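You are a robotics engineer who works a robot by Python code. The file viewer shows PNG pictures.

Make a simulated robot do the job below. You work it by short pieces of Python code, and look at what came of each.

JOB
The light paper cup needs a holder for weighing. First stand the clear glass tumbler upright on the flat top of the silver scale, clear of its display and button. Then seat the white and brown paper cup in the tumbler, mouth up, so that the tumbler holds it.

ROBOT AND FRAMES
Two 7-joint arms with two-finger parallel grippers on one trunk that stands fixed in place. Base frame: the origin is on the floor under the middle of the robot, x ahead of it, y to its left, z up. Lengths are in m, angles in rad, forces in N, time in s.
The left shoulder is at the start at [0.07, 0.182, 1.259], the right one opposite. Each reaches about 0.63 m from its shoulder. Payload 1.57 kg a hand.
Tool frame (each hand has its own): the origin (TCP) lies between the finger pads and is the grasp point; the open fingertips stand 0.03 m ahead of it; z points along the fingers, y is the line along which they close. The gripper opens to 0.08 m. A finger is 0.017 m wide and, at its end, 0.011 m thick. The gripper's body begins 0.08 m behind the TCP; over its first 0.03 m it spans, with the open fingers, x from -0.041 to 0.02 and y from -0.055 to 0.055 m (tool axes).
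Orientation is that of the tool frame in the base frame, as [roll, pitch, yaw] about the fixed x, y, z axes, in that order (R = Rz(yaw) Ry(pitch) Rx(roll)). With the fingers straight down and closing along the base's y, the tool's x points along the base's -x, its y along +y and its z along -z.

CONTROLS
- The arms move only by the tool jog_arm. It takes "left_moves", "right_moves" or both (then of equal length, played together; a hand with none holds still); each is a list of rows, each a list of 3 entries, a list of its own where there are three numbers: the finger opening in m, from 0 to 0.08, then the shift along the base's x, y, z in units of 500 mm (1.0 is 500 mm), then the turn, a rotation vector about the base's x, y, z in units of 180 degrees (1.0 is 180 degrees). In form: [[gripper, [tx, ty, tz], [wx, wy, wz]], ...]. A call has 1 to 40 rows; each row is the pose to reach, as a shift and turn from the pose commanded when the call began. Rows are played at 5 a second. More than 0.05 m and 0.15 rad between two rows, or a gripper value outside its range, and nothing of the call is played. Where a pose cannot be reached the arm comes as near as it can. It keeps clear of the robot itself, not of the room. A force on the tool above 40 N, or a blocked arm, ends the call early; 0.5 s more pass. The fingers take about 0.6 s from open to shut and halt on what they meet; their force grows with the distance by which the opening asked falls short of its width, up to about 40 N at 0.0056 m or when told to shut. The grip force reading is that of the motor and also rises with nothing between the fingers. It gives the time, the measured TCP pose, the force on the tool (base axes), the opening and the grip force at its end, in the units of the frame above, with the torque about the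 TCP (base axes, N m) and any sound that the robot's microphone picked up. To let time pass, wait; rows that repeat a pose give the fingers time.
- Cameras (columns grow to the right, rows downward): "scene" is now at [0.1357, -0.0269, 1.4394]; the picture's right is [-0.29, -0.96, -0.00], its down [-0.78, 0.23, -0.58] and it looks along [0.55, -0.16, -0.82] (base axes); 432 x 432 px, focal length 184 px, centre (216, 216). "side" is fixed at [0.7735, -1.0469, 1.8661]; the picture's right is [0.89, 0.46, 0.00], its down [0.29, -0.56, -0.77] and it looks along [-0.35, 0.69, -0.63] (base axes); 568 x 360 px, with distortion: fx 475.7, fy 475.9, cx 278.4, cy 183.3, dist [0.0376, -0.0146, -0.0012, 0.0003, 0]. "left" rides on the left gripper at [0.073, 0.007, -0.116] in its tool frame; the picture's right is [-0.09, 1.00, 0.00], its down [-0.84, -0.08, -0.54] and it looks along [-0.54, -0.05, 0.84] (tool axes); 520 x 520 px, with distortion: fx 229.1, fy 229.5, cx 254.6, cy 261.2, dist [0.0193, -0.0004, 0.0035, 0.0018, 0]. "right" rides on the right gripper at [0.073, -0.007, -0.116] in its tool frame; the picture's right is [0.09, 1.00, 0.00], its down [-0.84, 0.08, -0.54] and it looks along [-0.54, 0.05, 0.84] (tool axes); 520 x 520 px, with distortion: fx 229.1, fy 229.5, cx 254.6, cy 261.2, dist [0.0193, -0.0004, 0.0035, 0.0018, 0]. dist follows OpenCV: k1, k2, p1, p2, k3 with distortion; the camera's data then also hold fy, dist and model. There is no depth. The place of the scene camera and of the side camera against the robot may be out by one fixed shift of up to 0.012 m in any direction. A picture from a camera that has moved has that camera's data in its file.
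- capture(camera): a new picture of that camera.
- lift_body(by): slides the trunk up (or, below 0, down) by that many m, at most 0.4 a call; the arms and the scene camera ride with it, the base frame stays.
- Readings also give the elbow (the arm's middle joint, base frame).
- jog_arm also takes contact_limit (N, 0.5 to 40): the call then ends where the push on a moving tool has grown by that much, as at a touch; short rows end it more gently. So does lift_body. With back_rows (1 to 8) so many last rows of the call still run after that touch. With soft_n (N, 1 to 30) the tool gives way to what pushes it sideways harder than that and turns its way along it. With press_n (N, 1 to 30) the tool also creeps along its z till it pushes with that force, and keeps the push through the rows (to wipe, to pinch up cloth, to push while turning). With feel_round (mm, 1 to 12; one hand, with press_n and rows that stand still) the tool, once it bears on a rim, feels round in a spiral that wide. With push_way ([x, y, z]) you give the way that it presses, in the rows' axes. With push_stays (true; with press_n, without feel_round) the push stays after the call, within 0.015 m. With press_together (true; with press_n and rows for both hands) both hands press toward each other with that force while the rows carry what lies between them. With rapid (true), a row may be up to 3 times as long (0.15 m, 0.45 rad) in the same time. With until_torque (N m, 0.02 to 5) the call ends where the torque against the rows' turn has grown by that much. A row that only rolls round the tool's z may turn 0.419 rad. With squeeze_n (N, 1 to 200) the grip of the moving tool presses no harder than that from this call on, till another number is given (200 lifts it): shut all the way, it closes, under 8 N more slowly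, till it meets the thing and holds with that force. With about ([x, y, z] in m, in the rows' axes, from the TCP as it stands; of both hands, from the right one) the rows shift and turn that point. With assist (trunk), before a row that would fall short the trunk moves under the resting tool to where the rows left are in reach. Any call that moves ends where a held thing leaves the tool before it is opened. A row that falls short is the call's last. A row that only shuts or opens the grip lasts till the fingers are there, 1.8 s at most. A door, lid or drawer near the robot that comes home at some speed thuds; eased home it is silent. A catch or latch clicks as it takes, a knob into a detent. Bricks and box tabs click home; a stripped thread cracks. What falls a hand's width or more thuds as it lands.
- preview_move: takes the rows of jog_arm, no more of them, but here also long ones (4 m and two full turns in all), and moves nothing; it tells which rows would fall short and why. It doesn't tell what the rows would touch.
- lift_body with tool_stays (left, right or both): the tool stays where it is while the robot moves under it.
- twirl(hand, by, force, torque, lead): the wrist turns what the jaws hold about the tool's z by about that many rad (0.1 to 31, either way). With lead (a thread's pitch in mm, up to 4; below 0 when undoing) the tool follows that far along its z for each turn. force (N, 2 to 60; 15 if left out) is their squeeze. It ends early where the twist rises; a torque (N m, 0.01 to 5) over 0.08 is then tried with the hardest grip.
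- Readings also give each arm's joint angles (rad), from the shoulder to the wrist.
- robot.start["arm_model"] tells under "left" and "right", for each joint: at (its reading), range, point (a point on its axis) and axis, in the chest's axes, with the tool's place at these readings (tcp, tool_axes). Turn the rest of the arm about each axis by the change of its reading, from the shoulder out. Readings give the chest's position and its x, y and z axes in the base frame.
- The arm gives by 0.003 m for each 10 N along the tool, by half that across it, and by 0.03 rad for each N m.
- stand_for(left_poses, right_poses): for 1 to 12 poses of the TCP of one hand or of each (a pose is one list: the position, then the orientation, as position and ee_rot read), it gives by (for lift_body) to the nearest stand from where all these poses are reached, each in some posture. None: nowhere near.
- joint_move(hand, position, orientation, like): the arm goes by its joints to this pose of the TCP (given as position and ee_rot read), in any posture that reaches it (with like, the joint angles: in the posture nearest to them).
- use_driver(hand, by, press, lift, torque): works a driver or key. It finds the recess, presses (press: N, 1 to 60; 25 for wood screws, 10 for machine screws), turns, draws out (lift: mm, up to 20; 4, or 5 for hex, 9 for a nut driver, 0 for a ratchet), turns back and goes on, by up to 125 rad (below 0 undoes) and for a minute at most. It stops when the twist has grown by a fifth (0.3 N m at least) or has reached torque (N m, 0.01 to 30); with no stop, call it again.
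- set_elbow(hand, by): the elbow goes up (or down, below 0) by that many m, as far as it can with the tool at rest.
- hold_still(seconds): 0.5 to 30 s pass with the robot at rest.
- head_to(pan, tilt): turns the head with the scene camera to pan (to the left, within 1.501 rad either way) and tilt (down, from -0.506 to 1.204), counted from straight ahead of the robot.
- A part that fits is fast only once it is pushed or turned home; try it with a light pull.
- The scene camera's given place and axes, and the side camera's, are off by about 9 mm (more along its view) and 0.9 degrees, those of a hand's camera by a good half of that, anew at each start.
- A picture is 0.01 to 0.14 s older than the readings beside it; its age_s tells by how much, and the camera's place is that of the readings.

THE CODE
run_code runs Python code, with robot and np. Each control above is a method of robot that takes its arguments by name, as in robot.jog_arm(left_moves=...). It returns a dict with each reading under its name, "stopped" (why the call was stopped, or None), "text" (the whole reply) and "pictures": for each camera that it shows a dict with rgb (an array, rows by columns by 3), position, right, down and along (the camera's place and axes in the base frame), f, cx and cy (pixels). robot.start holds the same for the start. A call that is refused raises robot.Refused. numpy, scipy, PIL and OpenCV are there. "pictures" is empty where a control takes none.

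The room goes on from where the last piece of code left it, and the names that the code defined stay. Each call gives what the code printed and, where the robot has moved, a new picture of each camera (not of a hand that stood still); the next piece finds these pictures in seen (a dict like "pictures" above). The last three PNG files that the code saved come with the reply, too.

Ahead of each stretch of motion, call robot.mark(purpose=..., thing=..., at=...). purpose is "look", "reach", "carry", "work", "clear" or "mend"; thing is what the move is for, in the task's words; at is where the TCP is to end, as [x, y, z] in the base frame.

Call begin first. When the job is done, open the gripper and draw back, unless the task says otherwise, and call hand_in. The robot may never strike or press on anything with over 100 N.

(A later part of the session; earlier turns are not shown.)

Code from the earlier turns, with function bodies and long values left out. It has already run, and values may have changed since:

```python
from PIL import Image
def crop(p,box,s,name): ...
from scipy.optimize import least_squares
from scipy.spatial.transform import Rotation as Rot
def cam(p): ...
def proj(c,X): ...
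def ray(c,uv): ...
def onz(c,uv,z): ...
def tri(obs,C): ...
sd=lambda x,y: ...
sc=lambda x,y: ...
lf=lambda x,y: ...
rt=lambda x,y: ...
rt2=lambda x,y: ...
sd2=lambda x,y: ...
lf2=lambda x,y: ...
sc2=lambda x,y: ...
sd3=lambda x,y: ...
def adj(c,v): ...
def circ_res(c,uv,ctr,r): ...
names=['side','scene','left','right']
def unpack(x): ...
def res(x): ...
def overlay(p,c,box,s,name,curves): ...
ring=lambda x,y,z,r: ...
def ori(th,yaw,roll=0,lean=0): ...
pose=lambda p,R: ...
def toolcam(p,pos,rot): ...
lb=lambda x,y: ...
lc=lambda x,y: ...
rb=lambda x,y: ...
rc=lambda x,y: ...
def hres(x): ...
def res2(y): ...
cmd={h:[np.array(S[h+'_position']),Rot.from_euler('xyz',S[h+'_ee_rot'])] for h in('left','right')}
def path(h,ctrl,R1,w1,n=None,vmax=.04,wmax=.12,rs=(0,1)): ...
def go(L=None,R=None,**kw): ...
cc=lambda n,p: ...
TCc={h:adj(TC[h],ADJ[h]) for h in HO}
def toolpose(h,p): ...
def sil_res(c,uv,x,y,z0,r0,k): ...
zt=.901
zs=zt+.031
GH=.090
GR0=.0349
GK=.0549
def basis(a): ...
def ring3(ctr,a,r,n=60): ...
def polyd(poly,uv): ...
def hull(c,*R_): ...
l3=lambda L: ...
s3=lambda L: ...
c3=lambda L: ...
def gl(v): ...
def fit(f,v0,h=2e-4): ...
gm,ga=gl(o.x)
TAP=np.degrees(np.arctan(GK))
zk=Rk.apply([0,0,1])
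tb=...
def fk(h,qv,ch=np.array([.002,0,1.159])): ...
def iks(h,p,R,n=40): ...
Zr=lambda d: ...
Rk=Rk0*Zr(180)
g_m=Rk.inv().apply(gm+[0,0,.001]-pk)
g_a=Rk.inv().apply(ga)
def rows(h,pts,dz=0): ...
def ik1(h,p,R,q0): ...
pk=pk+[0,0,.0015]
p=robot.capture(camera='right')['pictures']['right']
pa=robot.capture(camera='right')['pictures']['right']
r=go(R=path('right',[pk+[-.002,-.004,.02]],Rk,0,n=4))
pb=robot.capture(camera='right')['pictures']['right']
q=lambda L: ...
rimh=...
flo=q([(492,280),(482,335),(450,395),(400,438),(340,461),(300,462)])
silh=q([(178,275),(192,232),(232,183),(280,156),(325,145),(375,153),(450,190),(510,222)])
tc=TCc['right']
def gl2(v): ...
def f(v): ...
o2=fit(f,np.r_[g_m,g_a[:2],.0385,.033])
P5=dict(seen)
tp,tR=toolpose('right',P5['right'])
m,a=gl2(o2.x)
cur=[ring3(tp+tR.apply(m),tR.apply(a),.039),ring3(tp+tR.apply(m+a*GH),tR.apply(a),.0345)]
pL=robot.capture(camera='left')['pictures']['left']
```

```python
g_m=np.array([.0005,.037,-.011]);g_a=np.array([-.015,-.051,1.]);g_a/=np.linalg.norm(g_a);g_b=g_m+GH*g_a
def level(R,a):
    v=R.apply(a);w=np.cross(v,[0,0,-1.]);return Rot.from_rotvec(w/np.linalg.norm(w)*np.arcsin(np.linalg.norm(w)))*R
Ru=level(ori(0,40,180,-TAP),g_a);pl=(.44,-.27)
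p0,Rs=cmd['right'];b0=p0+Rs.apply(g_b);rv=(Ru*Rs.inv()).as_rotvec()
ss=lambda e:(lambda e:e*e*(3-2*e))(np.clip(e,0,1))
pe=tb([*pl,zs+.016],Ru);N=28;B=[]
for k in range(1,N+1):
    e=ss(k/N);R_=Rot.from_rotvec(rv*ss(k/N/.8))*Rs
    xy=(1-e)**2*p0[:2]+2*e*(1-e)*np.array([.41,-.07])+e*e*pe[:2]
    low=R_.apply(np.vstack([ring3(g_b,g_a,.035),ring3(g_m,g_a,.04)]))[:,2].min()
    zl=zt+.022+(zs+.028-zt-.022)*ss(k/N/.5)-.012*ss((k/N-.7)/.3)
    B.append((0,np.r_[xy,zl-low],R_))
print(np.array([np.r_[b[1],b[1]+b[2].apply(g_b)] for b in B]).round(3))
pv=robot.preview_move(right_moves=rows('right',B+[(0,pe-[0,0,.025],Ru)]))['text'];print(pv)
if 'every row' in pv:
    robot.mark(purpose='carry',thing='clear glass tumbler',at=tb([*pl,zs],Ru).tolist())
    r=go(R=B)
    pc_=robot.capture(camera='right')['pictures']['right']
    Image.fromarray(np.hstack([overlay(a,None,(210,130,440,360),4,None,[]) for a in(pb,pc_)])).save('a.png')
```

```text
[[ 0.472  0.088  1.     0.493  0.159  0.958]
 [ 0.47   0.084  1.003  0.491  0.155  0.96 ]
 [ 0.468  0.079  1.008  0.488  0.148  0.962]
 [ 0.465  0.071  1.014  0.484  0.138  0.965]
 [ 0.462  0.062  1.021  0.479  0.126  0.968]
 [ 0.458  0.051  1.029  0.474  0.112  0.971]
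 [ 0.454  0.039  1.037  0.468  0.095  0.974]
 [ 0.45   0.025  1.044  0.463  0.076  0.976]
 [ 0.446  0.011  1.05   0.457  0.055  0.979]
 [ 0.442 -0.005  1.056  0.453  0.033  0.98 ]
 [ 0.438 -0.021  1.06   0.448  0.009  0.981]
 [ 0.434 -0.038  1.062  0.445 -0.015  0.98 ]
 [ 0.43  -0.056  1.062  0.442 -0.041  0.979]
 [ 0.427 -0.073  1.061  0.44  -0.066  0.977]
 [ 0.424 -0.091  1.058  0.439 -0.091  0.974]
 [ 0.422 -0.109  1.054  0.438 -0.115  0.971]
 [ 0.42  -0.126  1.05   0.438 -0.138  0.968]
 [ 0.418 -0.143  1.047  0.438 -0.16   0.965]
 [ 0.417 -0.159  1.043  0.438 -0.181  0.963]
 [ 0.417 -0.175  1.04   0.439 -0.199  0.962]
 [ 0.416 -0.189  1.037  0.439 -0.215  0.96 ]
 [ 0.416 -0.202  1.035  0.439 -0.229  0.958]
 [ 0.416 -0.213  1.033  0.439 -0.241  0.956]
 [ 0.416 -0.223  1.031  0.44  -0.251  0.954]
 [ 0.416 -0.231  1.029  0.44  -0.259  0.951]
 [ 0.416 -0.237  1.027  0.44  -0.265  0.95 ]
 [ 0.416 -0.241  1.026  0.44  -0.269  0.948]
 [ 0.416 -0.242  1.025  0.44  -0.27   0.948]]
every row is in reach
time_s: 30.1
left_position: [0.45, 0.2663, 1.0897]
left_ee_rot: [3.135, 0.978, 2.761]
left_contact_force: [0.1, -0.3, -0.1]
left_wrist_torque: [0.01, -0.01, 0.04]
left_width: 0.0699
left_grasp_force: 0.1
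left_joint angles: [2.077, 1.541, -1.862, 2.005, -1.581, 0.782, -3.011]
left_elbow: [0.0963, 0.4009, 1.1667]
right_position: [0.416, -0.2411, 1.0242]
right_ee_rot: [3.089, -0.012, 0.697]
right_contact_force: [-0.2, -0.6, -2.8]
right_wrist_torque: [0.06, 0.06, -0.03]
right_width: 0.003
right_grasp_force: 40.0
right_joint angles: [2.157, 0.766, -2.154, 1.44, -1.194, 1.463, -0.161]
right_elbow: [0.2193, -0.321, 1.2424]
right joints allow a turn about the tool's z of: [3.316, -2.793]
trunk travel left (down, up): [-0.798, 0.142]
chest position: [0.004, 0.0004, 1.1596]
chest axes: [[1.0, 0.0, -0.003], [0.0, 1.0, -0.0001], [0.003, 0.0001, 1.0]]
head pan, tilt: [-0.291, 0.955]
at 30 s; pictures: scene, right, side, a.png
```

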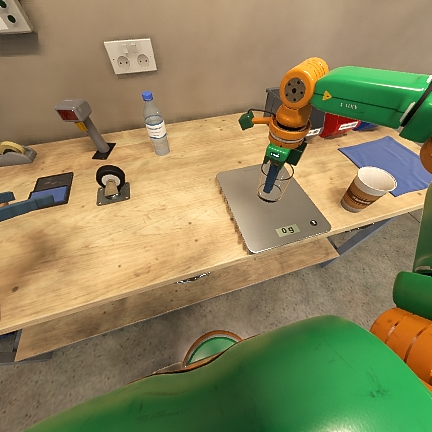

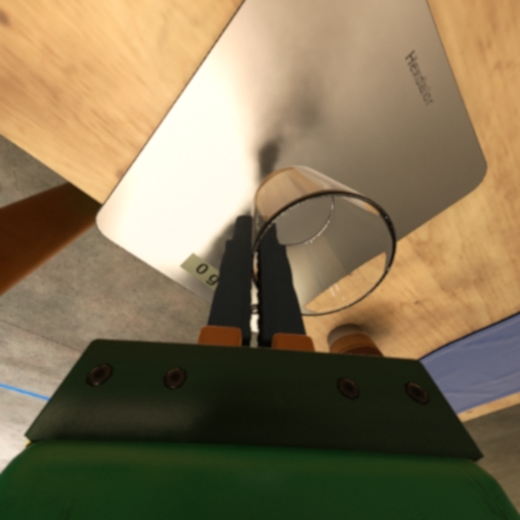

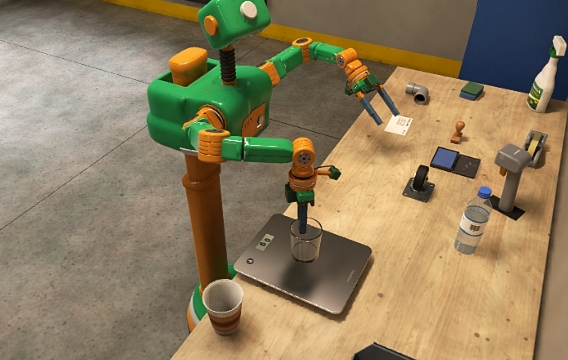

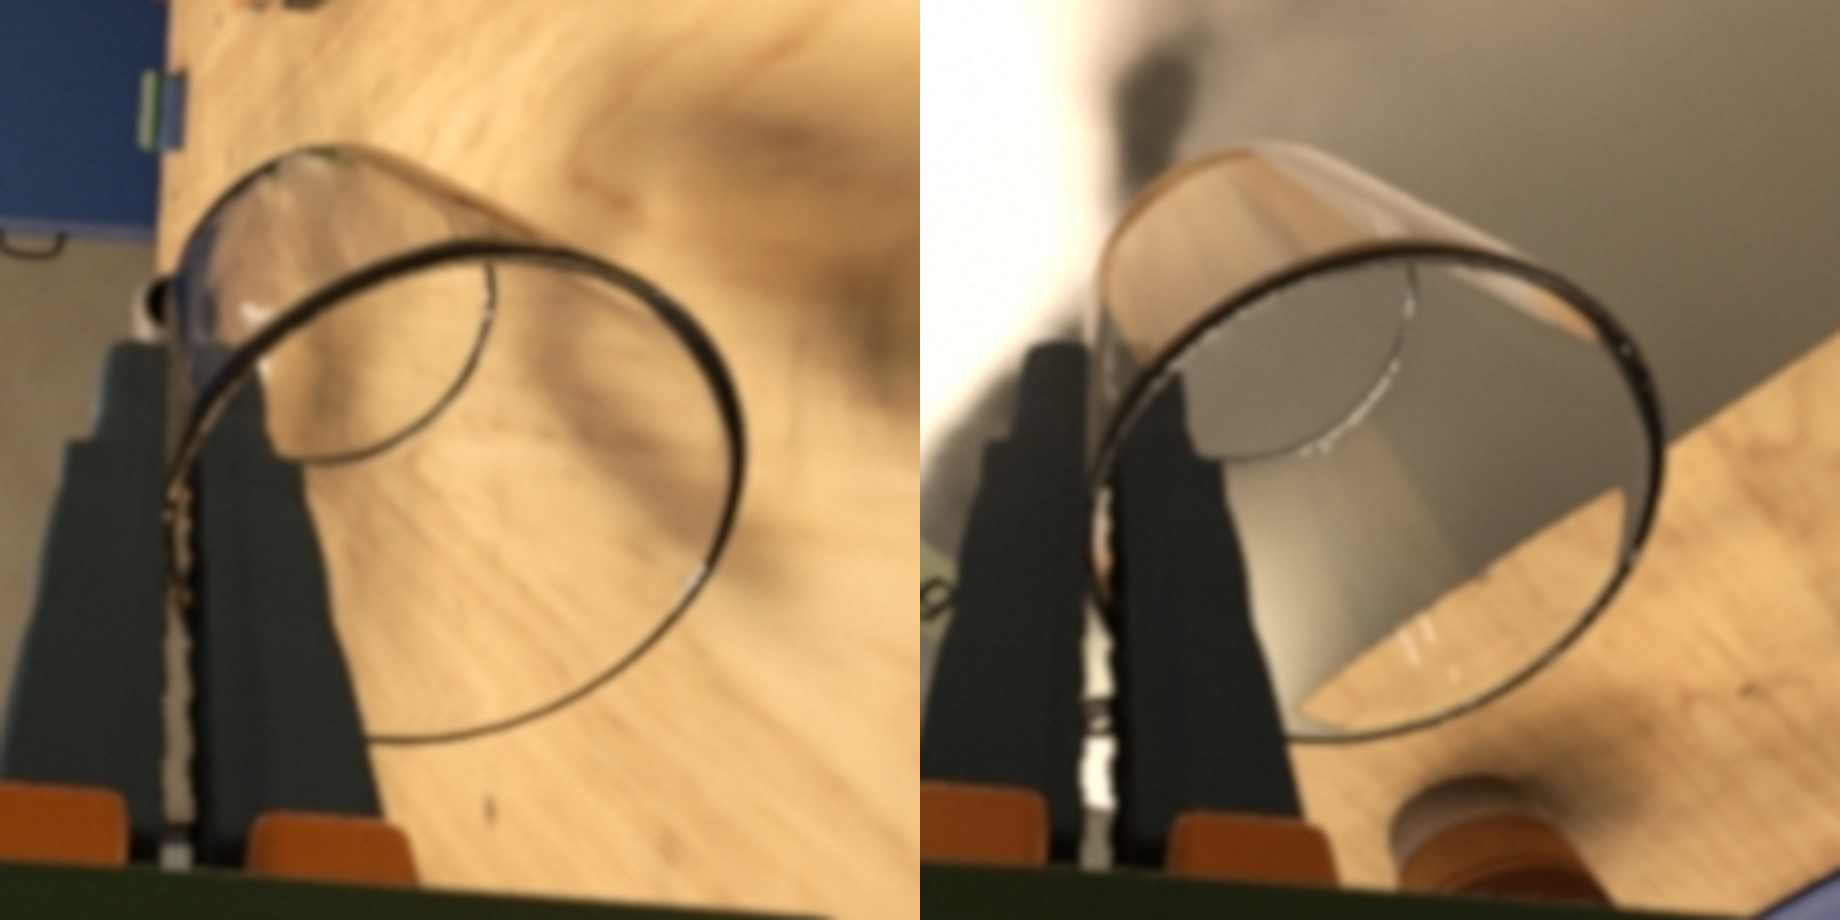

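```python
robot.mark(purpose='carry',thing='clear glass tumbler',at=tb([*pl,zs],Ru).tolist())
p0=cmd['right'][0].copy()
r=go(R=[(0,p0-[0,0,d],Ru) for d in np.r_[.004,.008,np.arange(.0105,.027,.0014)]],contact_limit=2.5)
```

```text
time_s: 32.5
left_position: [0.45, 0.2663, 1.0896]
left_ee_rot: [3.135, 0.979, 2.76]
left_contact_force: [-0.5, -0.8, -1.4]
left_wrist_torque: [0.01, -0.01, 0.01]
left_width: 0.0699
left_grasp_force: 0.1
left_joint angles: [2.077, 1.541, -1.862, 2.005, -1.581, 0.782, -3.011]
left_elbow: [0.0963, 0.4009, 1.1667]
right_position: [0.4166, -0.2422, 1.0081]
right_ee_rot: [3.089, -0.014, 0.698]
right_contact_force: [0.0, 0.2, -1.3]
right_wrist_torque: [0.09, 0.05, 0.04]
right_width: 0.003
right_grasp_force: 40.4
right_joint angles: [2.121, 0.777, -2.162, 1.463, -1.22, 1.414, -0.147]
right_elbow: [0.2219, -0.3257, 1.2377]
right joints allow a turn about the tool's z of: [3.142, -2.793]
trunk travel left (down, up): [-0.797, 0.143]
chest position: [0.004, 0.0004, 1.1596]
chest axes: [[1.0, 0.0, -0.0029], [0.0, 1.0, -0.0002], [0.0029, 0.0002, 1.0]]
head pan, tilt: [-0.291, 0.955]
stopped in row 10 (right hand): the force on the tool changed by as much as was asked; the commanded pose now lies on the row's line, as far along as the tool got
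at 33 s; pictures: scene, right, side
```

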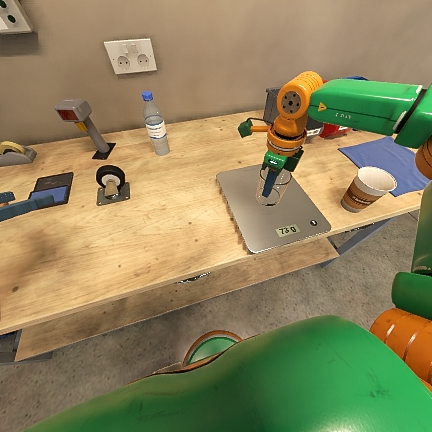

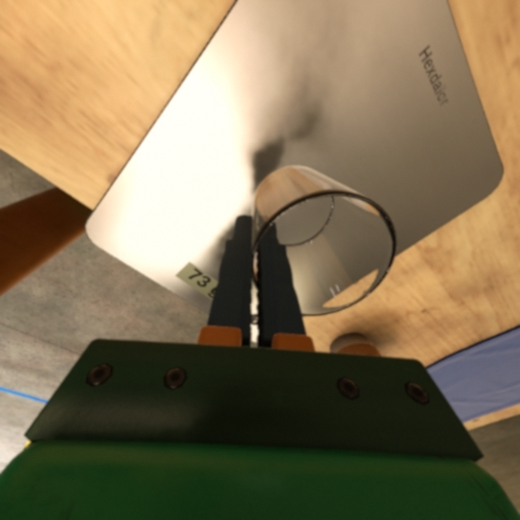

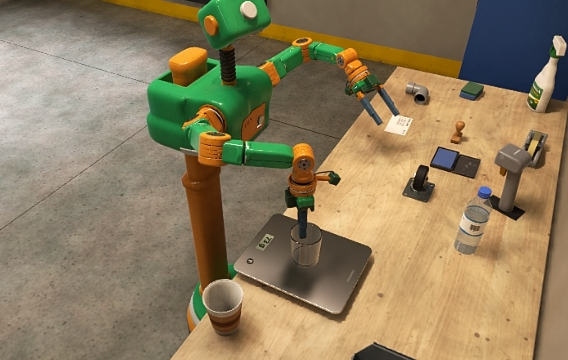

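```python
cmd['right']=[np.r_[p0[:2],r['right_position'][2]],Ru];prel=cmd['right'][0].copy()
robot.mark(purpose='clear',thing='clear glass tumbler',at=(prel+[0,0,.065]).tolist())
r=go(R=[(.026,prel,Ru)])
Prel=robot.capture(camera='right')['pictures']['right']
CT=6.5;Rc=ori(0,40,180,-CT);zc=Rc.apply([0,0,1]);u=np.array([np.cos(np.radians(130)),np.sin(np.radians(130)),0])
pc=np.array([.357,-.519,1.013])+.043*u
prc=pc-.06*zc
U=[(.026,prel+[0,0,d]+u*d*GK,Ru) for d in(.006,.022,.044)]
sv=cmd['right'];cmd['right']=[U[-1][1],Ru]
V=path('right',[U[-1][1]+[0,0,.06],U[-1][1]+[0,0,.06],prc-.04*zc,prc],Rc,.03,n=13)[1:];cmd['right']=sv
print(np.array([a[1] for a in U+V]).round(3))
pv=robot.preview_move(right_moves=rows('right',U+V+[(.03,pc,Rc)]))['text'];print(pv)
if 'every row' in pv:
    robot.mark(purpose='reach',thing='white and brown paper cup',at=pc.tolist())
    r=go(R=U+V)
crop(Prel,(150,130,440,360),4,'a.png')
```

```text
time_s: 33.1
left_position: [0.4497, 0.2667, 1.0896]
left_ee_rot: [3.135, 0.979, 2.76]
left_contact_force: [0.3, -0.2, -0.4]
left_mean force: [0.39, 0.11, -0.09]
left_wrist_torque: [0.03, 0.03, 0.01]
left_width: 0.0699
left_grasp_force: 0.0
left_joint angles: [2.077, 1.539, -1.864, 2.004, -1.581, 0.782, -3.011]
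left_elbow: [0.0963, 0.4009, 1.1667]
right_position: [0.4167, -0.2425, 1.0081]
right_ee_rot: [3.09, -0.013, 0.699]
right_contact_force: [-0.4, 0.0, -0.1]
right_mean force: [0.13, -0.01, -0.5]
right_wrist_torque: [-0.01, -0.03, 0.0]
right_width: 0.0261
right_grasp_force: 0.0
right_joint angles: [2.117, 0.775, -2.162, 1.456, -1.22, 1.415, -0.15]
right_elbow: [0.2204, -0.3216, 1.2355]
right joints allow a turn about the tool's z of: [3.142, -2.793]
trunk travel left (down, up): [-0.797, 0.143]
chest position: [0.0025, -0.0004, 1.1585]
chest axes: [[1.0, 0.0, -0.0025], [0.0, 1.0, -0.0005], [0.0025, 0.0005, 1.0]]
head pan, tilt: [-0.291, 0.955]
[[ 0.416 -0.242  1.014]
 [ 0.416 -0.241  1.03 ]
 [ 0.415 -0.24   1.052]
 [ 0.415 -0.241  1.071]
 [ 0.411 -0.249  1.09 ]
 [ 0.403 -0.272  1.101]
 [ 0.391 -0.301  1.105]
 [ 0.379 -0.332  1.106]
 [ 0.367 -0.364  1.105]
 [ 0.355 -0.396  1.102]
 [ 0.344 -0.425  1.098]
 [ 0.335 -0.45   1.093]
 [ 0.328 -0.469  1.086]
 [ 0.325 -0.479  1.077]
 [ 0.325 -0.481  1.073]]
every row is in reach
time_s: 37.0
left_position: [0.4494, 0.266, 1.089]
left_ee_rot: [3.135, 0.979, 2.757]
left_contact_force: [-0.4, -0.4, 0.3]
left_wrist_torque: [0.03, 0.02, 0.02]
left_width: 0.0699
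left_grasp_force: 0.0
left_joint angles: [2.077, 1.536, -1.862, 2.0, -1.58, 0.782, -3.012]
left_elbow: [0.0963, 0.4009, 1.1667]
right_position: [0.3255, -0.4818, 1.0729]
right_ee_rot: [3.026, 0.0, 0.698]
right_contact_force: [0.6, 0.1, -0.1]
right_wrist_torque: [0.04, 0.02, 0.01]
right_width: 0.0289
right_grasp_force: 0.0
right_joint angles: [2.485, 1.26, -2.231, 1.03, -1.536, 1.791, -1.018]
right_elbow: [0.1316, -0.388, 1.217]
right joints allow a turn about the tool's z of: [4.014, -1.92]
trunk travel left (down, up): [-0.797, 0.143]
chest position: [0.0018, -0.0013, 1.1589]
chest axes: [[1.0, 0.0, -0.0019], [0.0, 1.0, 0.0005], [0.0019, -0.0005, 1.0]]
head pan, tilt: [-0.291, 0.955]
at 37 s; pictures: scene, right, side, a.png
```

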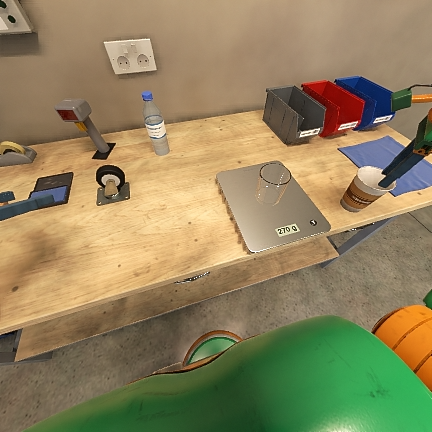

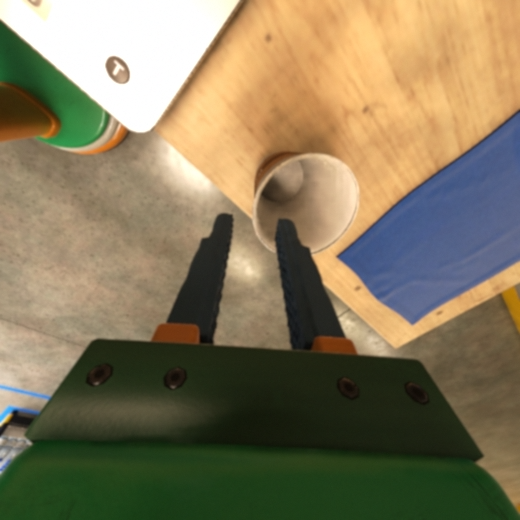

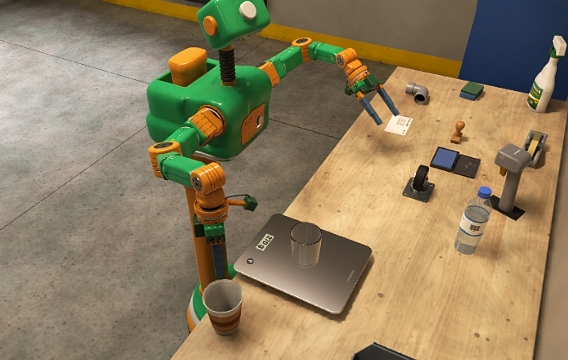

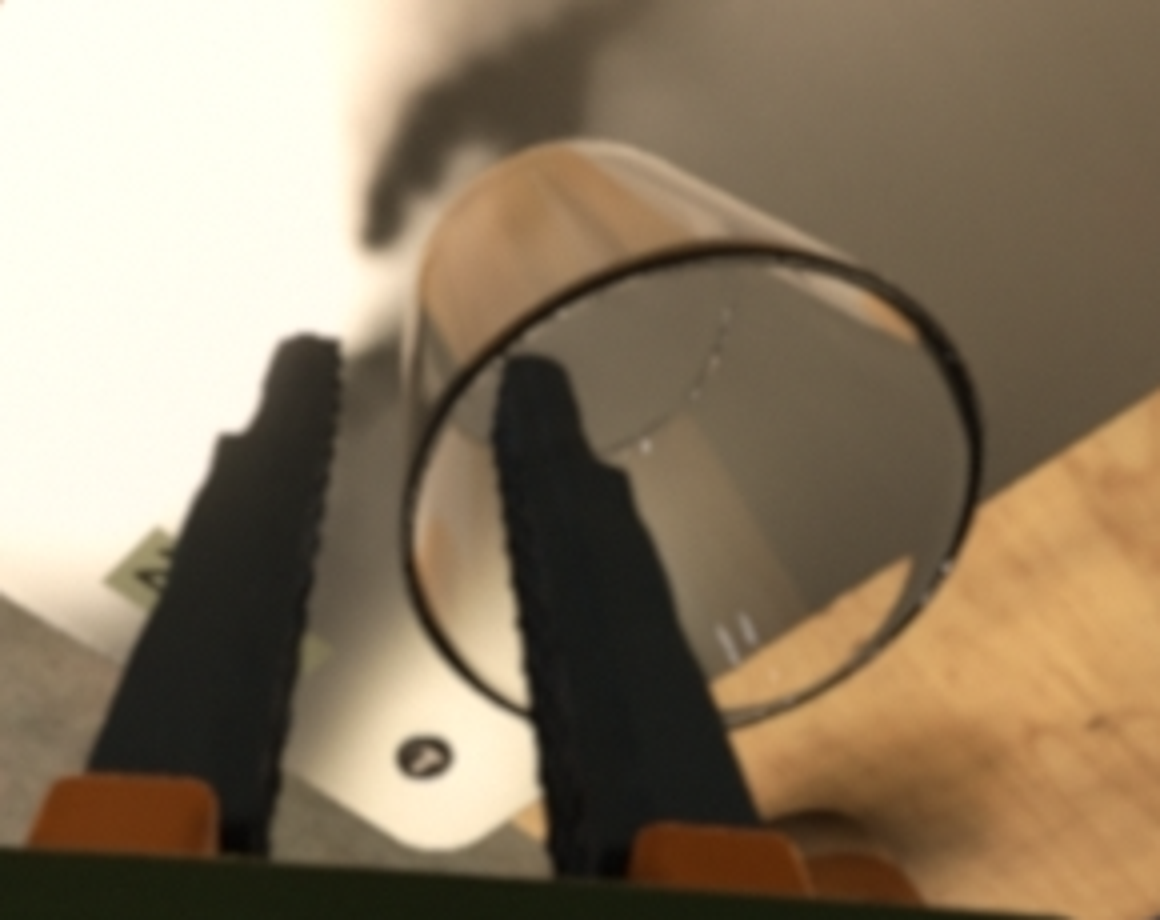

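```python
P6=dict(seen);cr=cc('right',P6['right']);print(toolpose('right',P6['right'])[0],cmd['right'][0])
overlay(P6['right'],cr,(240,140,375,270),8,'a.png',[ring(.357,-.519,1.013,.0453),ring(.357,-.519,.906,.029)]);
# glass rim as seen at the release
gr=[(150+x/4,130+y/4) for x,y in [(410,520),(432,420),(500,340),(600,280),(740,249),(850,275),(930,335),(975,440),(955,550),(880,645),(780,705),(500,700),(440,635)]]
c_=cc('right',Prel);og=least_squares(lambda v:circ_res(c_,gr,v,.0384),[.44,-.27,1.02]);print(og.x,og.fun.round(1),toolpose('right',Prel)[0],prel)
```

```text
[ 0.3241178  -0.47871971  1.07293227] [ 0.3249942  -0.48085697  1.07261431]
[ 0.4383513  -0.26718365  1.02035758] [ 1.1 -1.4 -1.  -0.4 -0.6  0.9  1.4  0.1 -1.1 -1.  -0.3 -0.1  1.6] [ 0.41507754 -0.2396872   1.00902104] [ 0.41637337 -0.24231909  1.0081    ]
at 37 s; pictures: a.png
```

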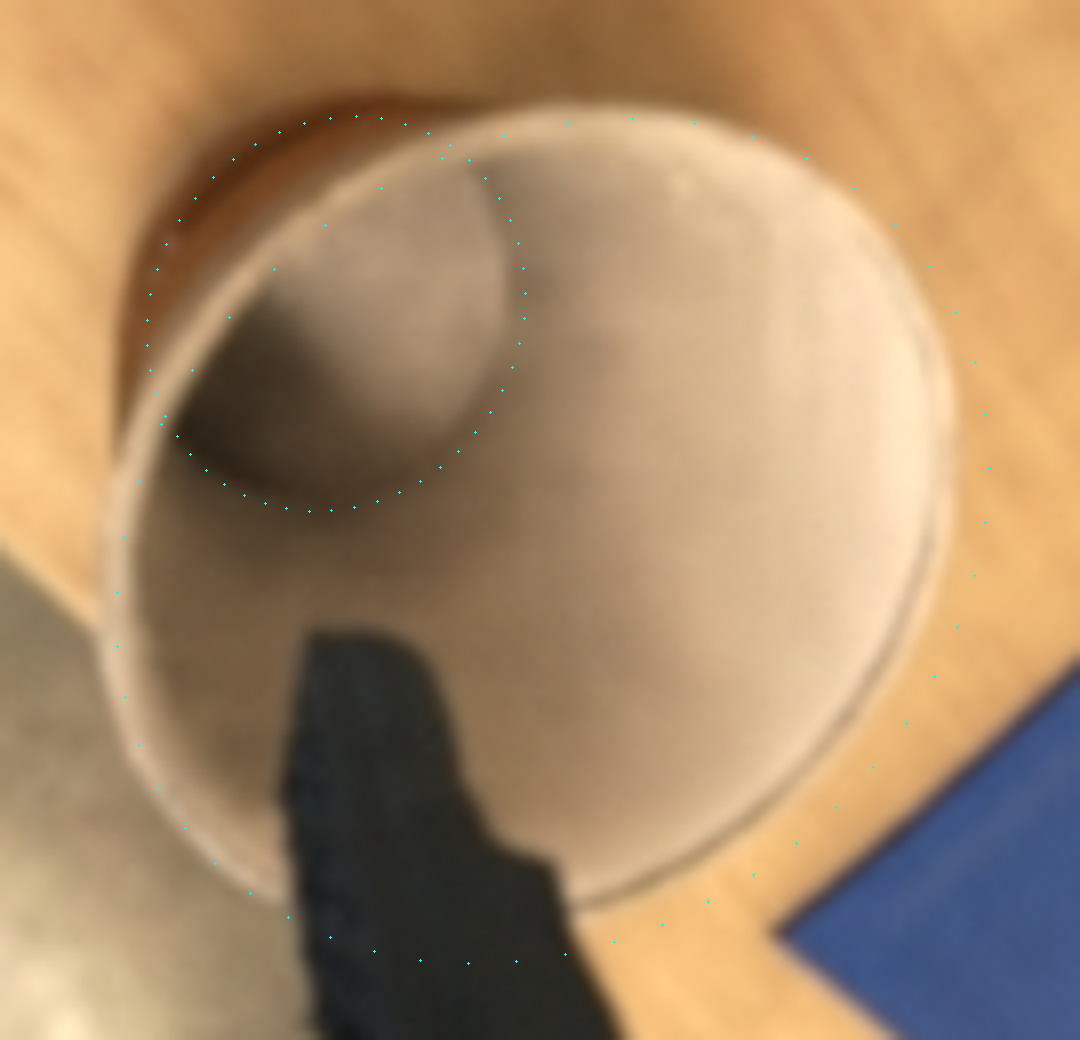

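```python
cq=[(240+x/8,140+y/8) for x,y in [(100,600),(112,480),(165,355),(270,232),(420,135),(590,102),(740,128),(870,215),(945,360),(952,500),(910,650),(800,800),(650,895),(250,895),(130,760)]]
oc=least_squares(lambda v:np.r_[circ_res(cr,cq,v[:3],v[3]),(v[3]-.0453)/.0005,(v[2]-1.012)/.003],[.357,-.519,1.012,.0453]);print(oc.x,oc.fun.round(1))
off=np.array([-.001,.0023,.0005]);cc0=oc.x[:3]-off
pc=cc0+.0427*u+[0,0,.001];print(pc)
robot.mark(purpose='reach',thing='white and brown paper cup',at=pc.tolist())
r=go(R=path('right',[pc-.035*zc,pc],Rc,.022,n=7))
p=robot.capture(camera='right')['pictures']['right'];print(toolpose('right',p)[0])
overlay(p,cc('right',p),(200,140,440,370),4,'a.png',[ring(*oc.x),ring(*oc.x[:2],.906,.029)]);
```

```text
[ 0.35620741 -0.51663431  1.0106506   0.04515433] [ 0.8  0.3  0.   0.1 -0.4 -0.1  0.  -0.1  0.2  0.3 -0.1 -0.2  0.5 -0.7
 -0.2 -0.3 -0.4]
[ 0.32976038 -0.48622421  1.0111506 ]
time_s: 38.8
left_position: [0.4492, 0.2659, 1.089]
left_ee_rot: [3.135, 0.979, 2.757]
left_contact_force: [0.3, 0.7, -0.3]
left_wrist_torque: [-0.03, 0.02, 0.02]
left_width: 0.0699
left_grasp_force: 0.1
left_joint angles: [2.077, 1.538, -1.862, 2.0, -1.58, 0.782, -3.012]
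left_elbow: [0.0963, 0.4009, 1.1667]
right_position: [0.3292, -0.4859, 1.0111]
right_ee_rot: [3.028, -0.002, 0.696]
right_contact_force: [0.2, -0.1, 0.4]
right_wrist_torque: [0.04, 0.0, 0.01]
right_width: 0.0217
right_grasp_force: 0.1
right_joint angles: [2.337, 1.358, -2.251, 1.127, -1.531, 1.604, -0.979]
right_elbow: [0.1288, -0.3914, 1.1893]
right joints allow a turn about the tool's z of: [3.84, -1.92]
trunk travel left (down, up): [-0.797, 0.143]
chest position: [0.0017, -0.0014, 1.1589]
chest axes: [[1.0, 0.0, -0.0018], [0.0, 1.0, 0.0006], [0.0018, -0.0006, 1.0]]
head pan, tilt: [-0.291, 0.955]
[ 0.32784603 -0.48397697  1.01025455]
at 39 s; pictures: scene, right, side, a.png
```

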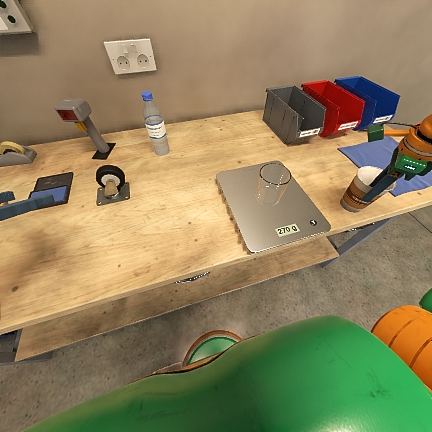

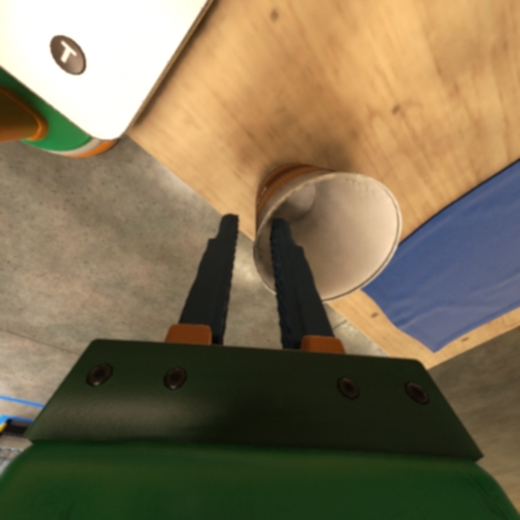

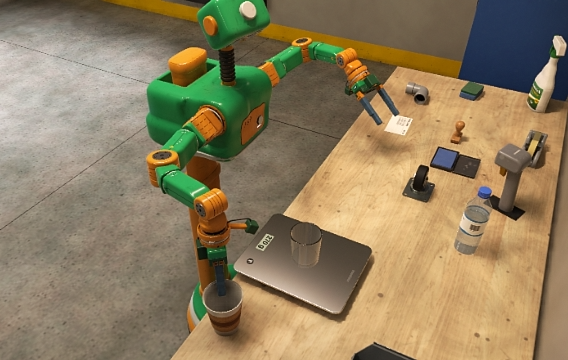

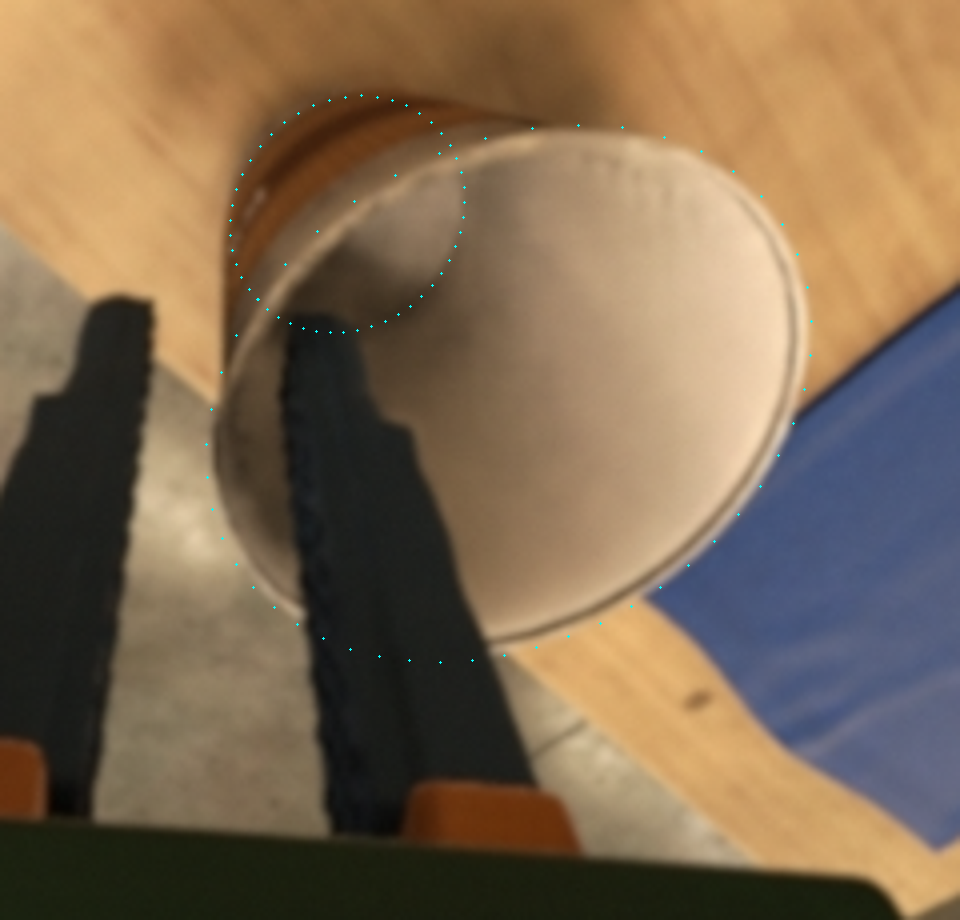

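```python
r=go(R=[(0,*cmd['right'])],squeeze_n=12)
pa=robot.capture(camera='right')['pictures']['right']
robot.mark(purpose='carry',thing='white and brown paper cup',at=[.412,-.237,1.07])
r=go(R=path('right',[pc+[0,0,.02]],Rc,0,n=3))
pb=robot.capture(camera='right')['pictures']['right']
crop(pa,(200,140,440,370),4,'a.png');crop(pb,(200,140,440,370),4,'b.png')
```

```text
time_s: 40.3
left_position: [0.4493, 0.2658, 1.0884]
left_ee_rot: [3.135, 0.979, 2.76]
left_contact_force: [-0.6, 0.1, 0.3]
left_mean force: [0.09, -0.08, 0.02]
left_wrist_torque: [0.0, 0.03, 0.01]
left_width: 0.0699
left_grasp_force: 0.0
left_joint angles: [2.077, 1.536, -1.864, 2.0, -1.58, 0.782, -3.012]
left_elbow: [0.1018, 0.3989, 1.1667]
right_position: [0.3287, -0.4861, 1.0136]
right_ee_rot: [3.021, 0.001, 0.698]
right_contact_force: [0.1, 0.3, 2.1]
right_mean force: [0.12, 0.1, 0.51]
right_wrist_torque: [-0.1, -0.13, 0.03]
right_width: 0.0021
right_grasp_force: 39.8
right_joint angles: [2.342, 1.361, -2.248, 1.138, -1.541, 1.606, -0.972]
right_elbow: [0.1288, -0.3914, 1.1893]
right joints allow a turn about the tool's z of: [3.84, -1.92]
trunk travel left (down, up): [-0.797, 0.143]
chest position: [0.0015, -0.0001, 1.1607]
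chest axes: [[1.0, 0.0001, -0.0018], [-0.0001, 1.0, -0.0002], [0.0018, 0.0002, 1.0]]
head pan, tilt: [-0.291, 0.955]
time_s: 41.1
left_position: [0.4494, 0.2654, 1.0888]
left_ee_rot: [3.134, 0.979, 2.758]
left_contact_force: [0.2, 0.7, -0.4]
left_wrist_torque: [0.04, 0.0, 0.0]
left_width: 0.0699
left_grasp_force: 0.0
left_joint angles: [2.077, 1.538, -1.862, 2.0, -1.58, 0.782, -3.012]
left_elbow: [0.0962, 0.4012, 1.1665]
right_position: [0.329, -0.4847, 1.032]
right_ee_rot: [3.03, 0.004, 0.698]
right_contact_force: [-0.1, -0.7, 0.8]
right_wrist_torque: [0.0, 0.0, -0.02]
right_width: 0.0026
right_grasp_force: 13.3
right_joint angles: [2.367, 1.321, -2.225, 1.087, -1.538, 1.67, -0.995]
right_elbow: [0.13, -0.3879, 1.2004]
right joints allow a turn about the tool's z of: [4.014, -1.92]
trunk travel left (down, up): [-0.797, 0.143]
chest position: [0.0016, -0.0007, 1.1595]
chest axes: [[1.0, 0.0, -0.0018], [0.0, 1.0, 0.0004], [0.0018, -0.0004, 1.0]]
head pan, tilt: [-0.291, 0.955]
at 41 s; pictures: scene, right, side, a.png, b.png
```

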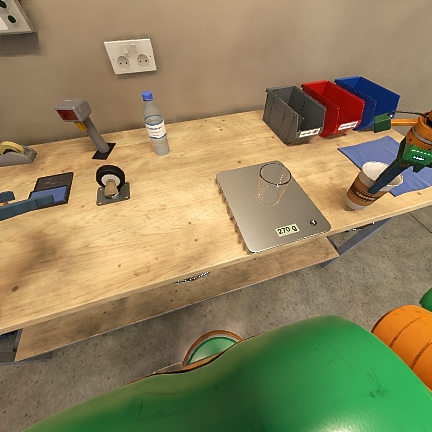

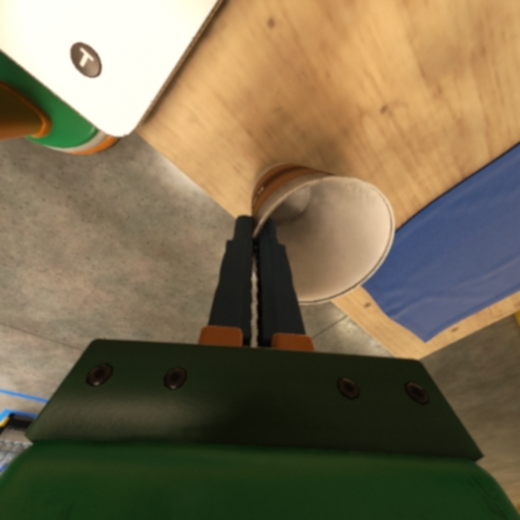

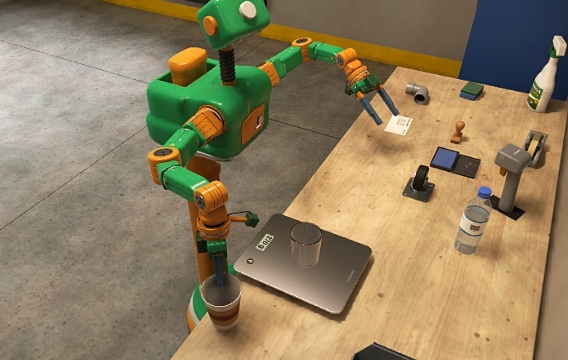

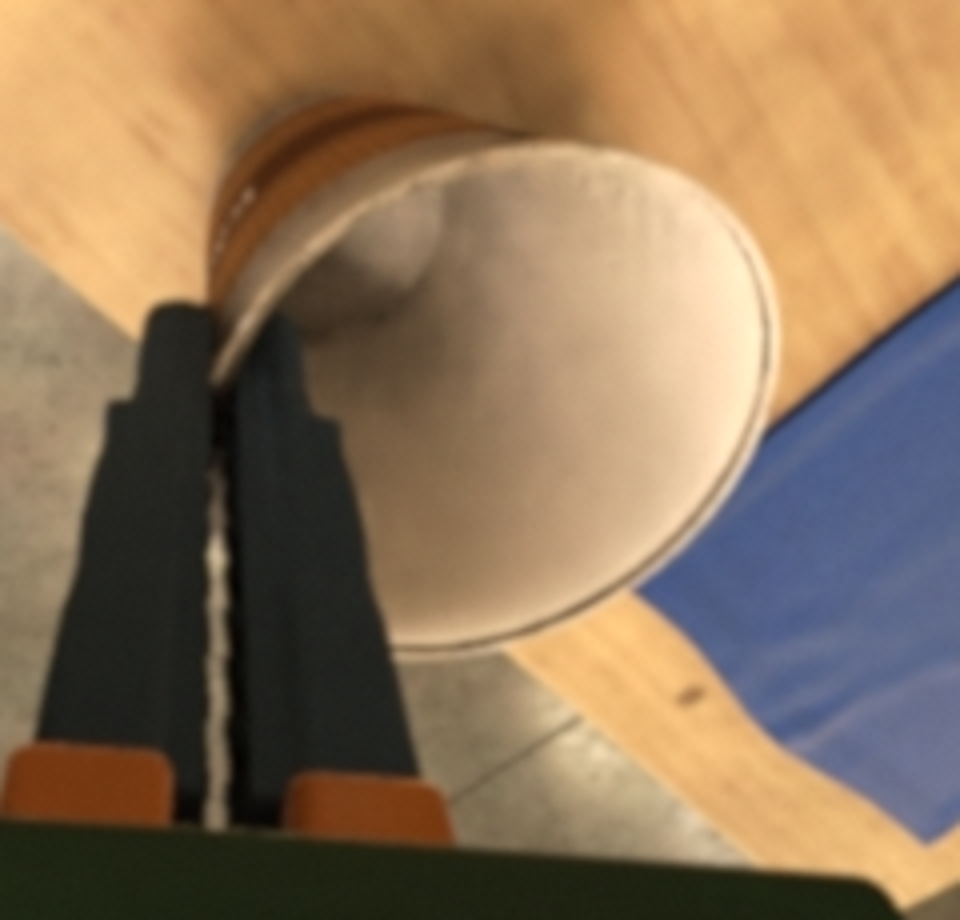

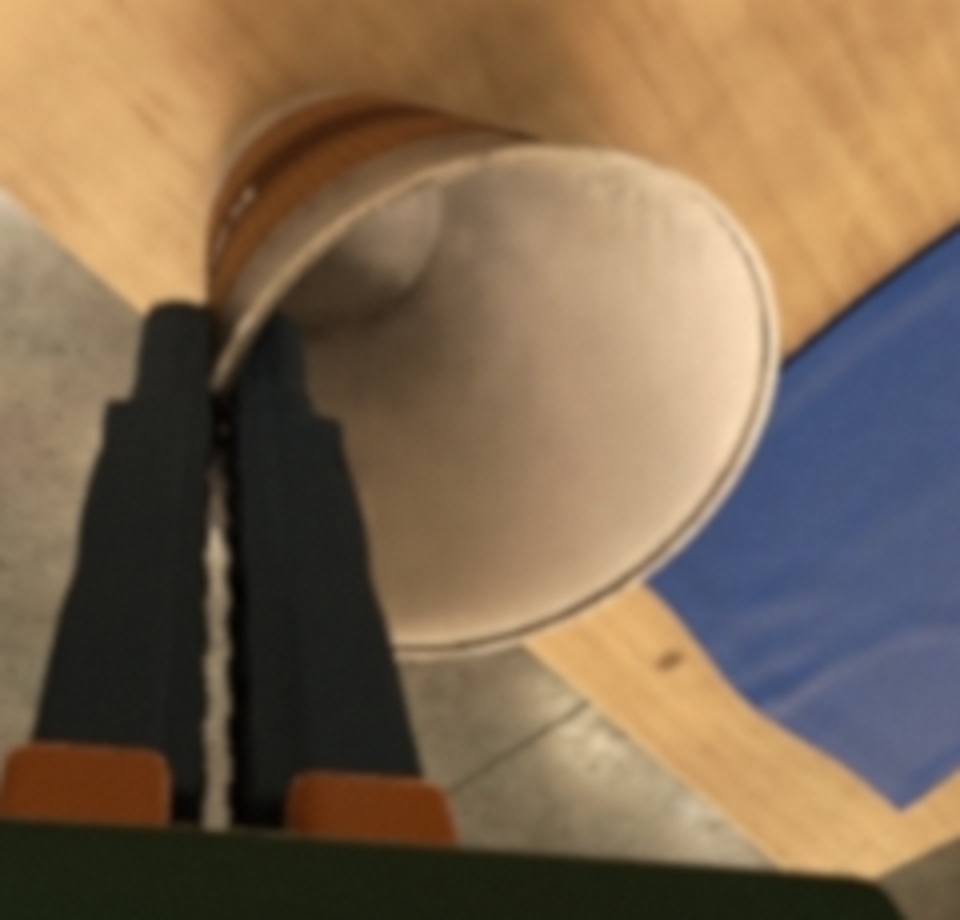

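```python
q=lambda L:[(200+x/4,140+y/4) for x,y in L]
ob={'pre':(q([(212,440),(228,370),(280,285),(360,205),(460,152),(580,129),(690,148),(770,215),(807,320),(790,430),(730,520),(640,598),(520,648),(290,610),(235,540)]),q([(455,200),(448,245),(420,288),(375,318)])),
'held':(q([(215,370),(265,285),(340,213),(440,162),(550,143),(660,166),(740,230),(779,340),(762,440),(700,535),(610,608),(510,648),(410,660)]),q([(440,205),(434,250),(408,293),(365,323),(320,335)]))}
CH=.110;FF={}
for n,(rim_,fl_) in ob.items():
    def f(v):
        m,a=gl2(v)
        return np.r_[polyd(proj(tc,ring3(m,a,.0451,300)),rim_)/.5,polyd(proj(tc,ring3(m+a*(CH-.005),a,.028,300)),fl_)]
    o3=fit(f,np.r_[0,.043,.005,0,-.11]);FF[n]=gl2(o3.x);print(n,o3.x.round(4),o3.cost)
print('true upright in tool',Rc.inv().apply([0,0,-1]))
c_m,c_a=FF['held'];c_a=c_a+Rc.inv().apply([0,0,-1])-FF['pre'][1];c_a/=np.linalg.norm(c_a);print(c_a)
Rd=level(Rc,c_a);gc=og.x-(toolpose('right',Prel)[0]-prel);print(gc,Rd.as_euler('xyz'))
top=gc+[0,0,CH+.014]-Rd.apply(c_m);p0=cmd['right'][0]
D=path('right',[p0+[0,.01,.09],p0+[.01,.07,.145],top+[-.02,-.06,.025],top+[0,0,.02],top],Rd,0,vmax=.034)
print(np.array([np.r_[a[1],a[1]+a[2].apply(c_m+CH*c_a)] for a in D]).round(3))
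print(robot.preview_move(right_moves=rows('right',D+[(0,top-[0,0,.09],Rd)]))['text'])
```

```text
pre [ 0.0002  0.0442  0.0062 -0.002  -0.1224] 5.7624939069523675
held [-0.0021  0.0415  0.0074 -0.0049 -0.1237] 4.955217432919619
true upright in tool [ 0.         -0.11320321  0.99357186]
[-0.00292375 -0.11445038  0.99342466]
[ 0.43964713 -0.26981554  1.01943654] [ 3.02689044e+00 -2.92375636e-03  6.98133537e-01]
[[ 0.33  -0.486  1.035  0.355 -0.519  0.923]
 [ 0.33  -0.484  1.047  0.355 -0.517  0.935]
 [ 0.331 -0.479  1.065  0.356 -0.513  0.953]
 [ 0.333 -0.469  1.087  0.358 -0.503  0.975]
 [ 0.337 -0.453  1.11   0.362 -0.487  0.997]
 [ 0.343 -0.43   1.13   0.369 -0.464  1.017]
 [ 0.353 -0.402  1.145  0.378 -0.436  1.032]
 [ 0.363 -0.372  1.155  0.389 -0.405  1.043]
 [ 0.375 -0.341  1.161  0.4   -0.375  1.049]
 [ 0.386 -0.312  1.164  0.411 -0.346  1.051]
 [ 0.396 -0.286  1.164  0.421 -0.319  1.051]
 [ 0.404 -0.263  1.161  0.43  -0.297  1.049]
 [ 0.411 -0.247  1.157  0.436 -0.28   1.044]
 [ 0.414 -0.237  1.15   0.439 -0.271  1.038]
 [ 0.414 -0.236  1.146  0.44  -0.27   1.033]]
every row is in reach
at 41 s; pictures: scene, side
```

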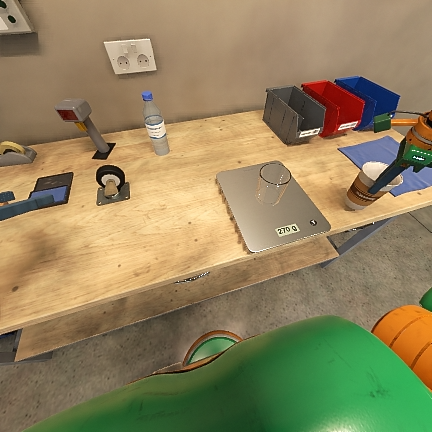

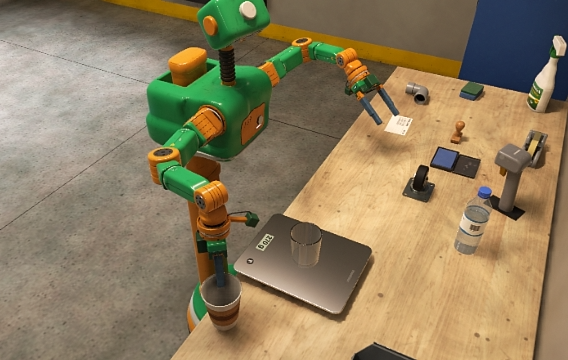

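```python
robot.mark(purpose='carry',thing='white and brown paper cup',at=(top-[0,0,.075]).tolist())
r=go(R=D)
P7={n:robot.capture(camera=n)['pictures'][n] for n in names}
Image.fromarray(np.hstack([overlay(P7['side'],None,(270,180,345,275),9,None,[]),overlay(P7['scene'],None,(245,120,325,215),9,None,[])])).save('a.png')
crop(P7['right'],(200,140,440,370),4,'b.png');print(toolpose('right',P7['right'])[0],top)
```

```text
time_s: 45.2
left_position: [0.4481, 0.2652, 1.0895]
left_ee_rot: [3.136, 0.979, 2.759]
left_contact_force: [0.2, 0.0, 0.0]
left_wrist_torque: [0.03, -0.02, -0.01]
left_width: 0.0699
left_grasp_force: 0.0
left_joint angles: [2.077, 1.539, -1.862, 2.004, -1.581, 0.782, -3.012]
left_elbow: [0.0962, 0.4012, 1.1665]
right_position: [0.414, -0.2371, 1.1451]
right_ee_rot: [3.03, 0.001, 0.698]
right_contact_force: [0.7, -0.2, -0.2]
right_wrist_torque: [0.0, 0.02, 0.01]
right_width: 0.0026
right_grasp_force: 12.9
right_joint angles: [2.311, 0.586, -1.976, 1.089, -1.164, 1.852, -0.272]
right_elbow: [0.2219, -0.2872, 1.2825]
right joints allow a turn about the tool's z of: [3.316, -2.618]
trunk travel left (down, up): [-0.797, 0.143]
chest position: [0.0038, 0.0013, 1.1588]
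chest axes: [[1.0, 0.0, -0.0025], [0.0, 1.0, -0.0004], [0.0025, 0.0004, 1.0]]
head pan, tilt: [-0.291, 0.955]
[ 0.41431066 -0.23444155  1.14554103] [ 0.41421244 -0.23617852  1.14602864]
at 45 s; pictures: scene, right, side, a.png, b.png
```

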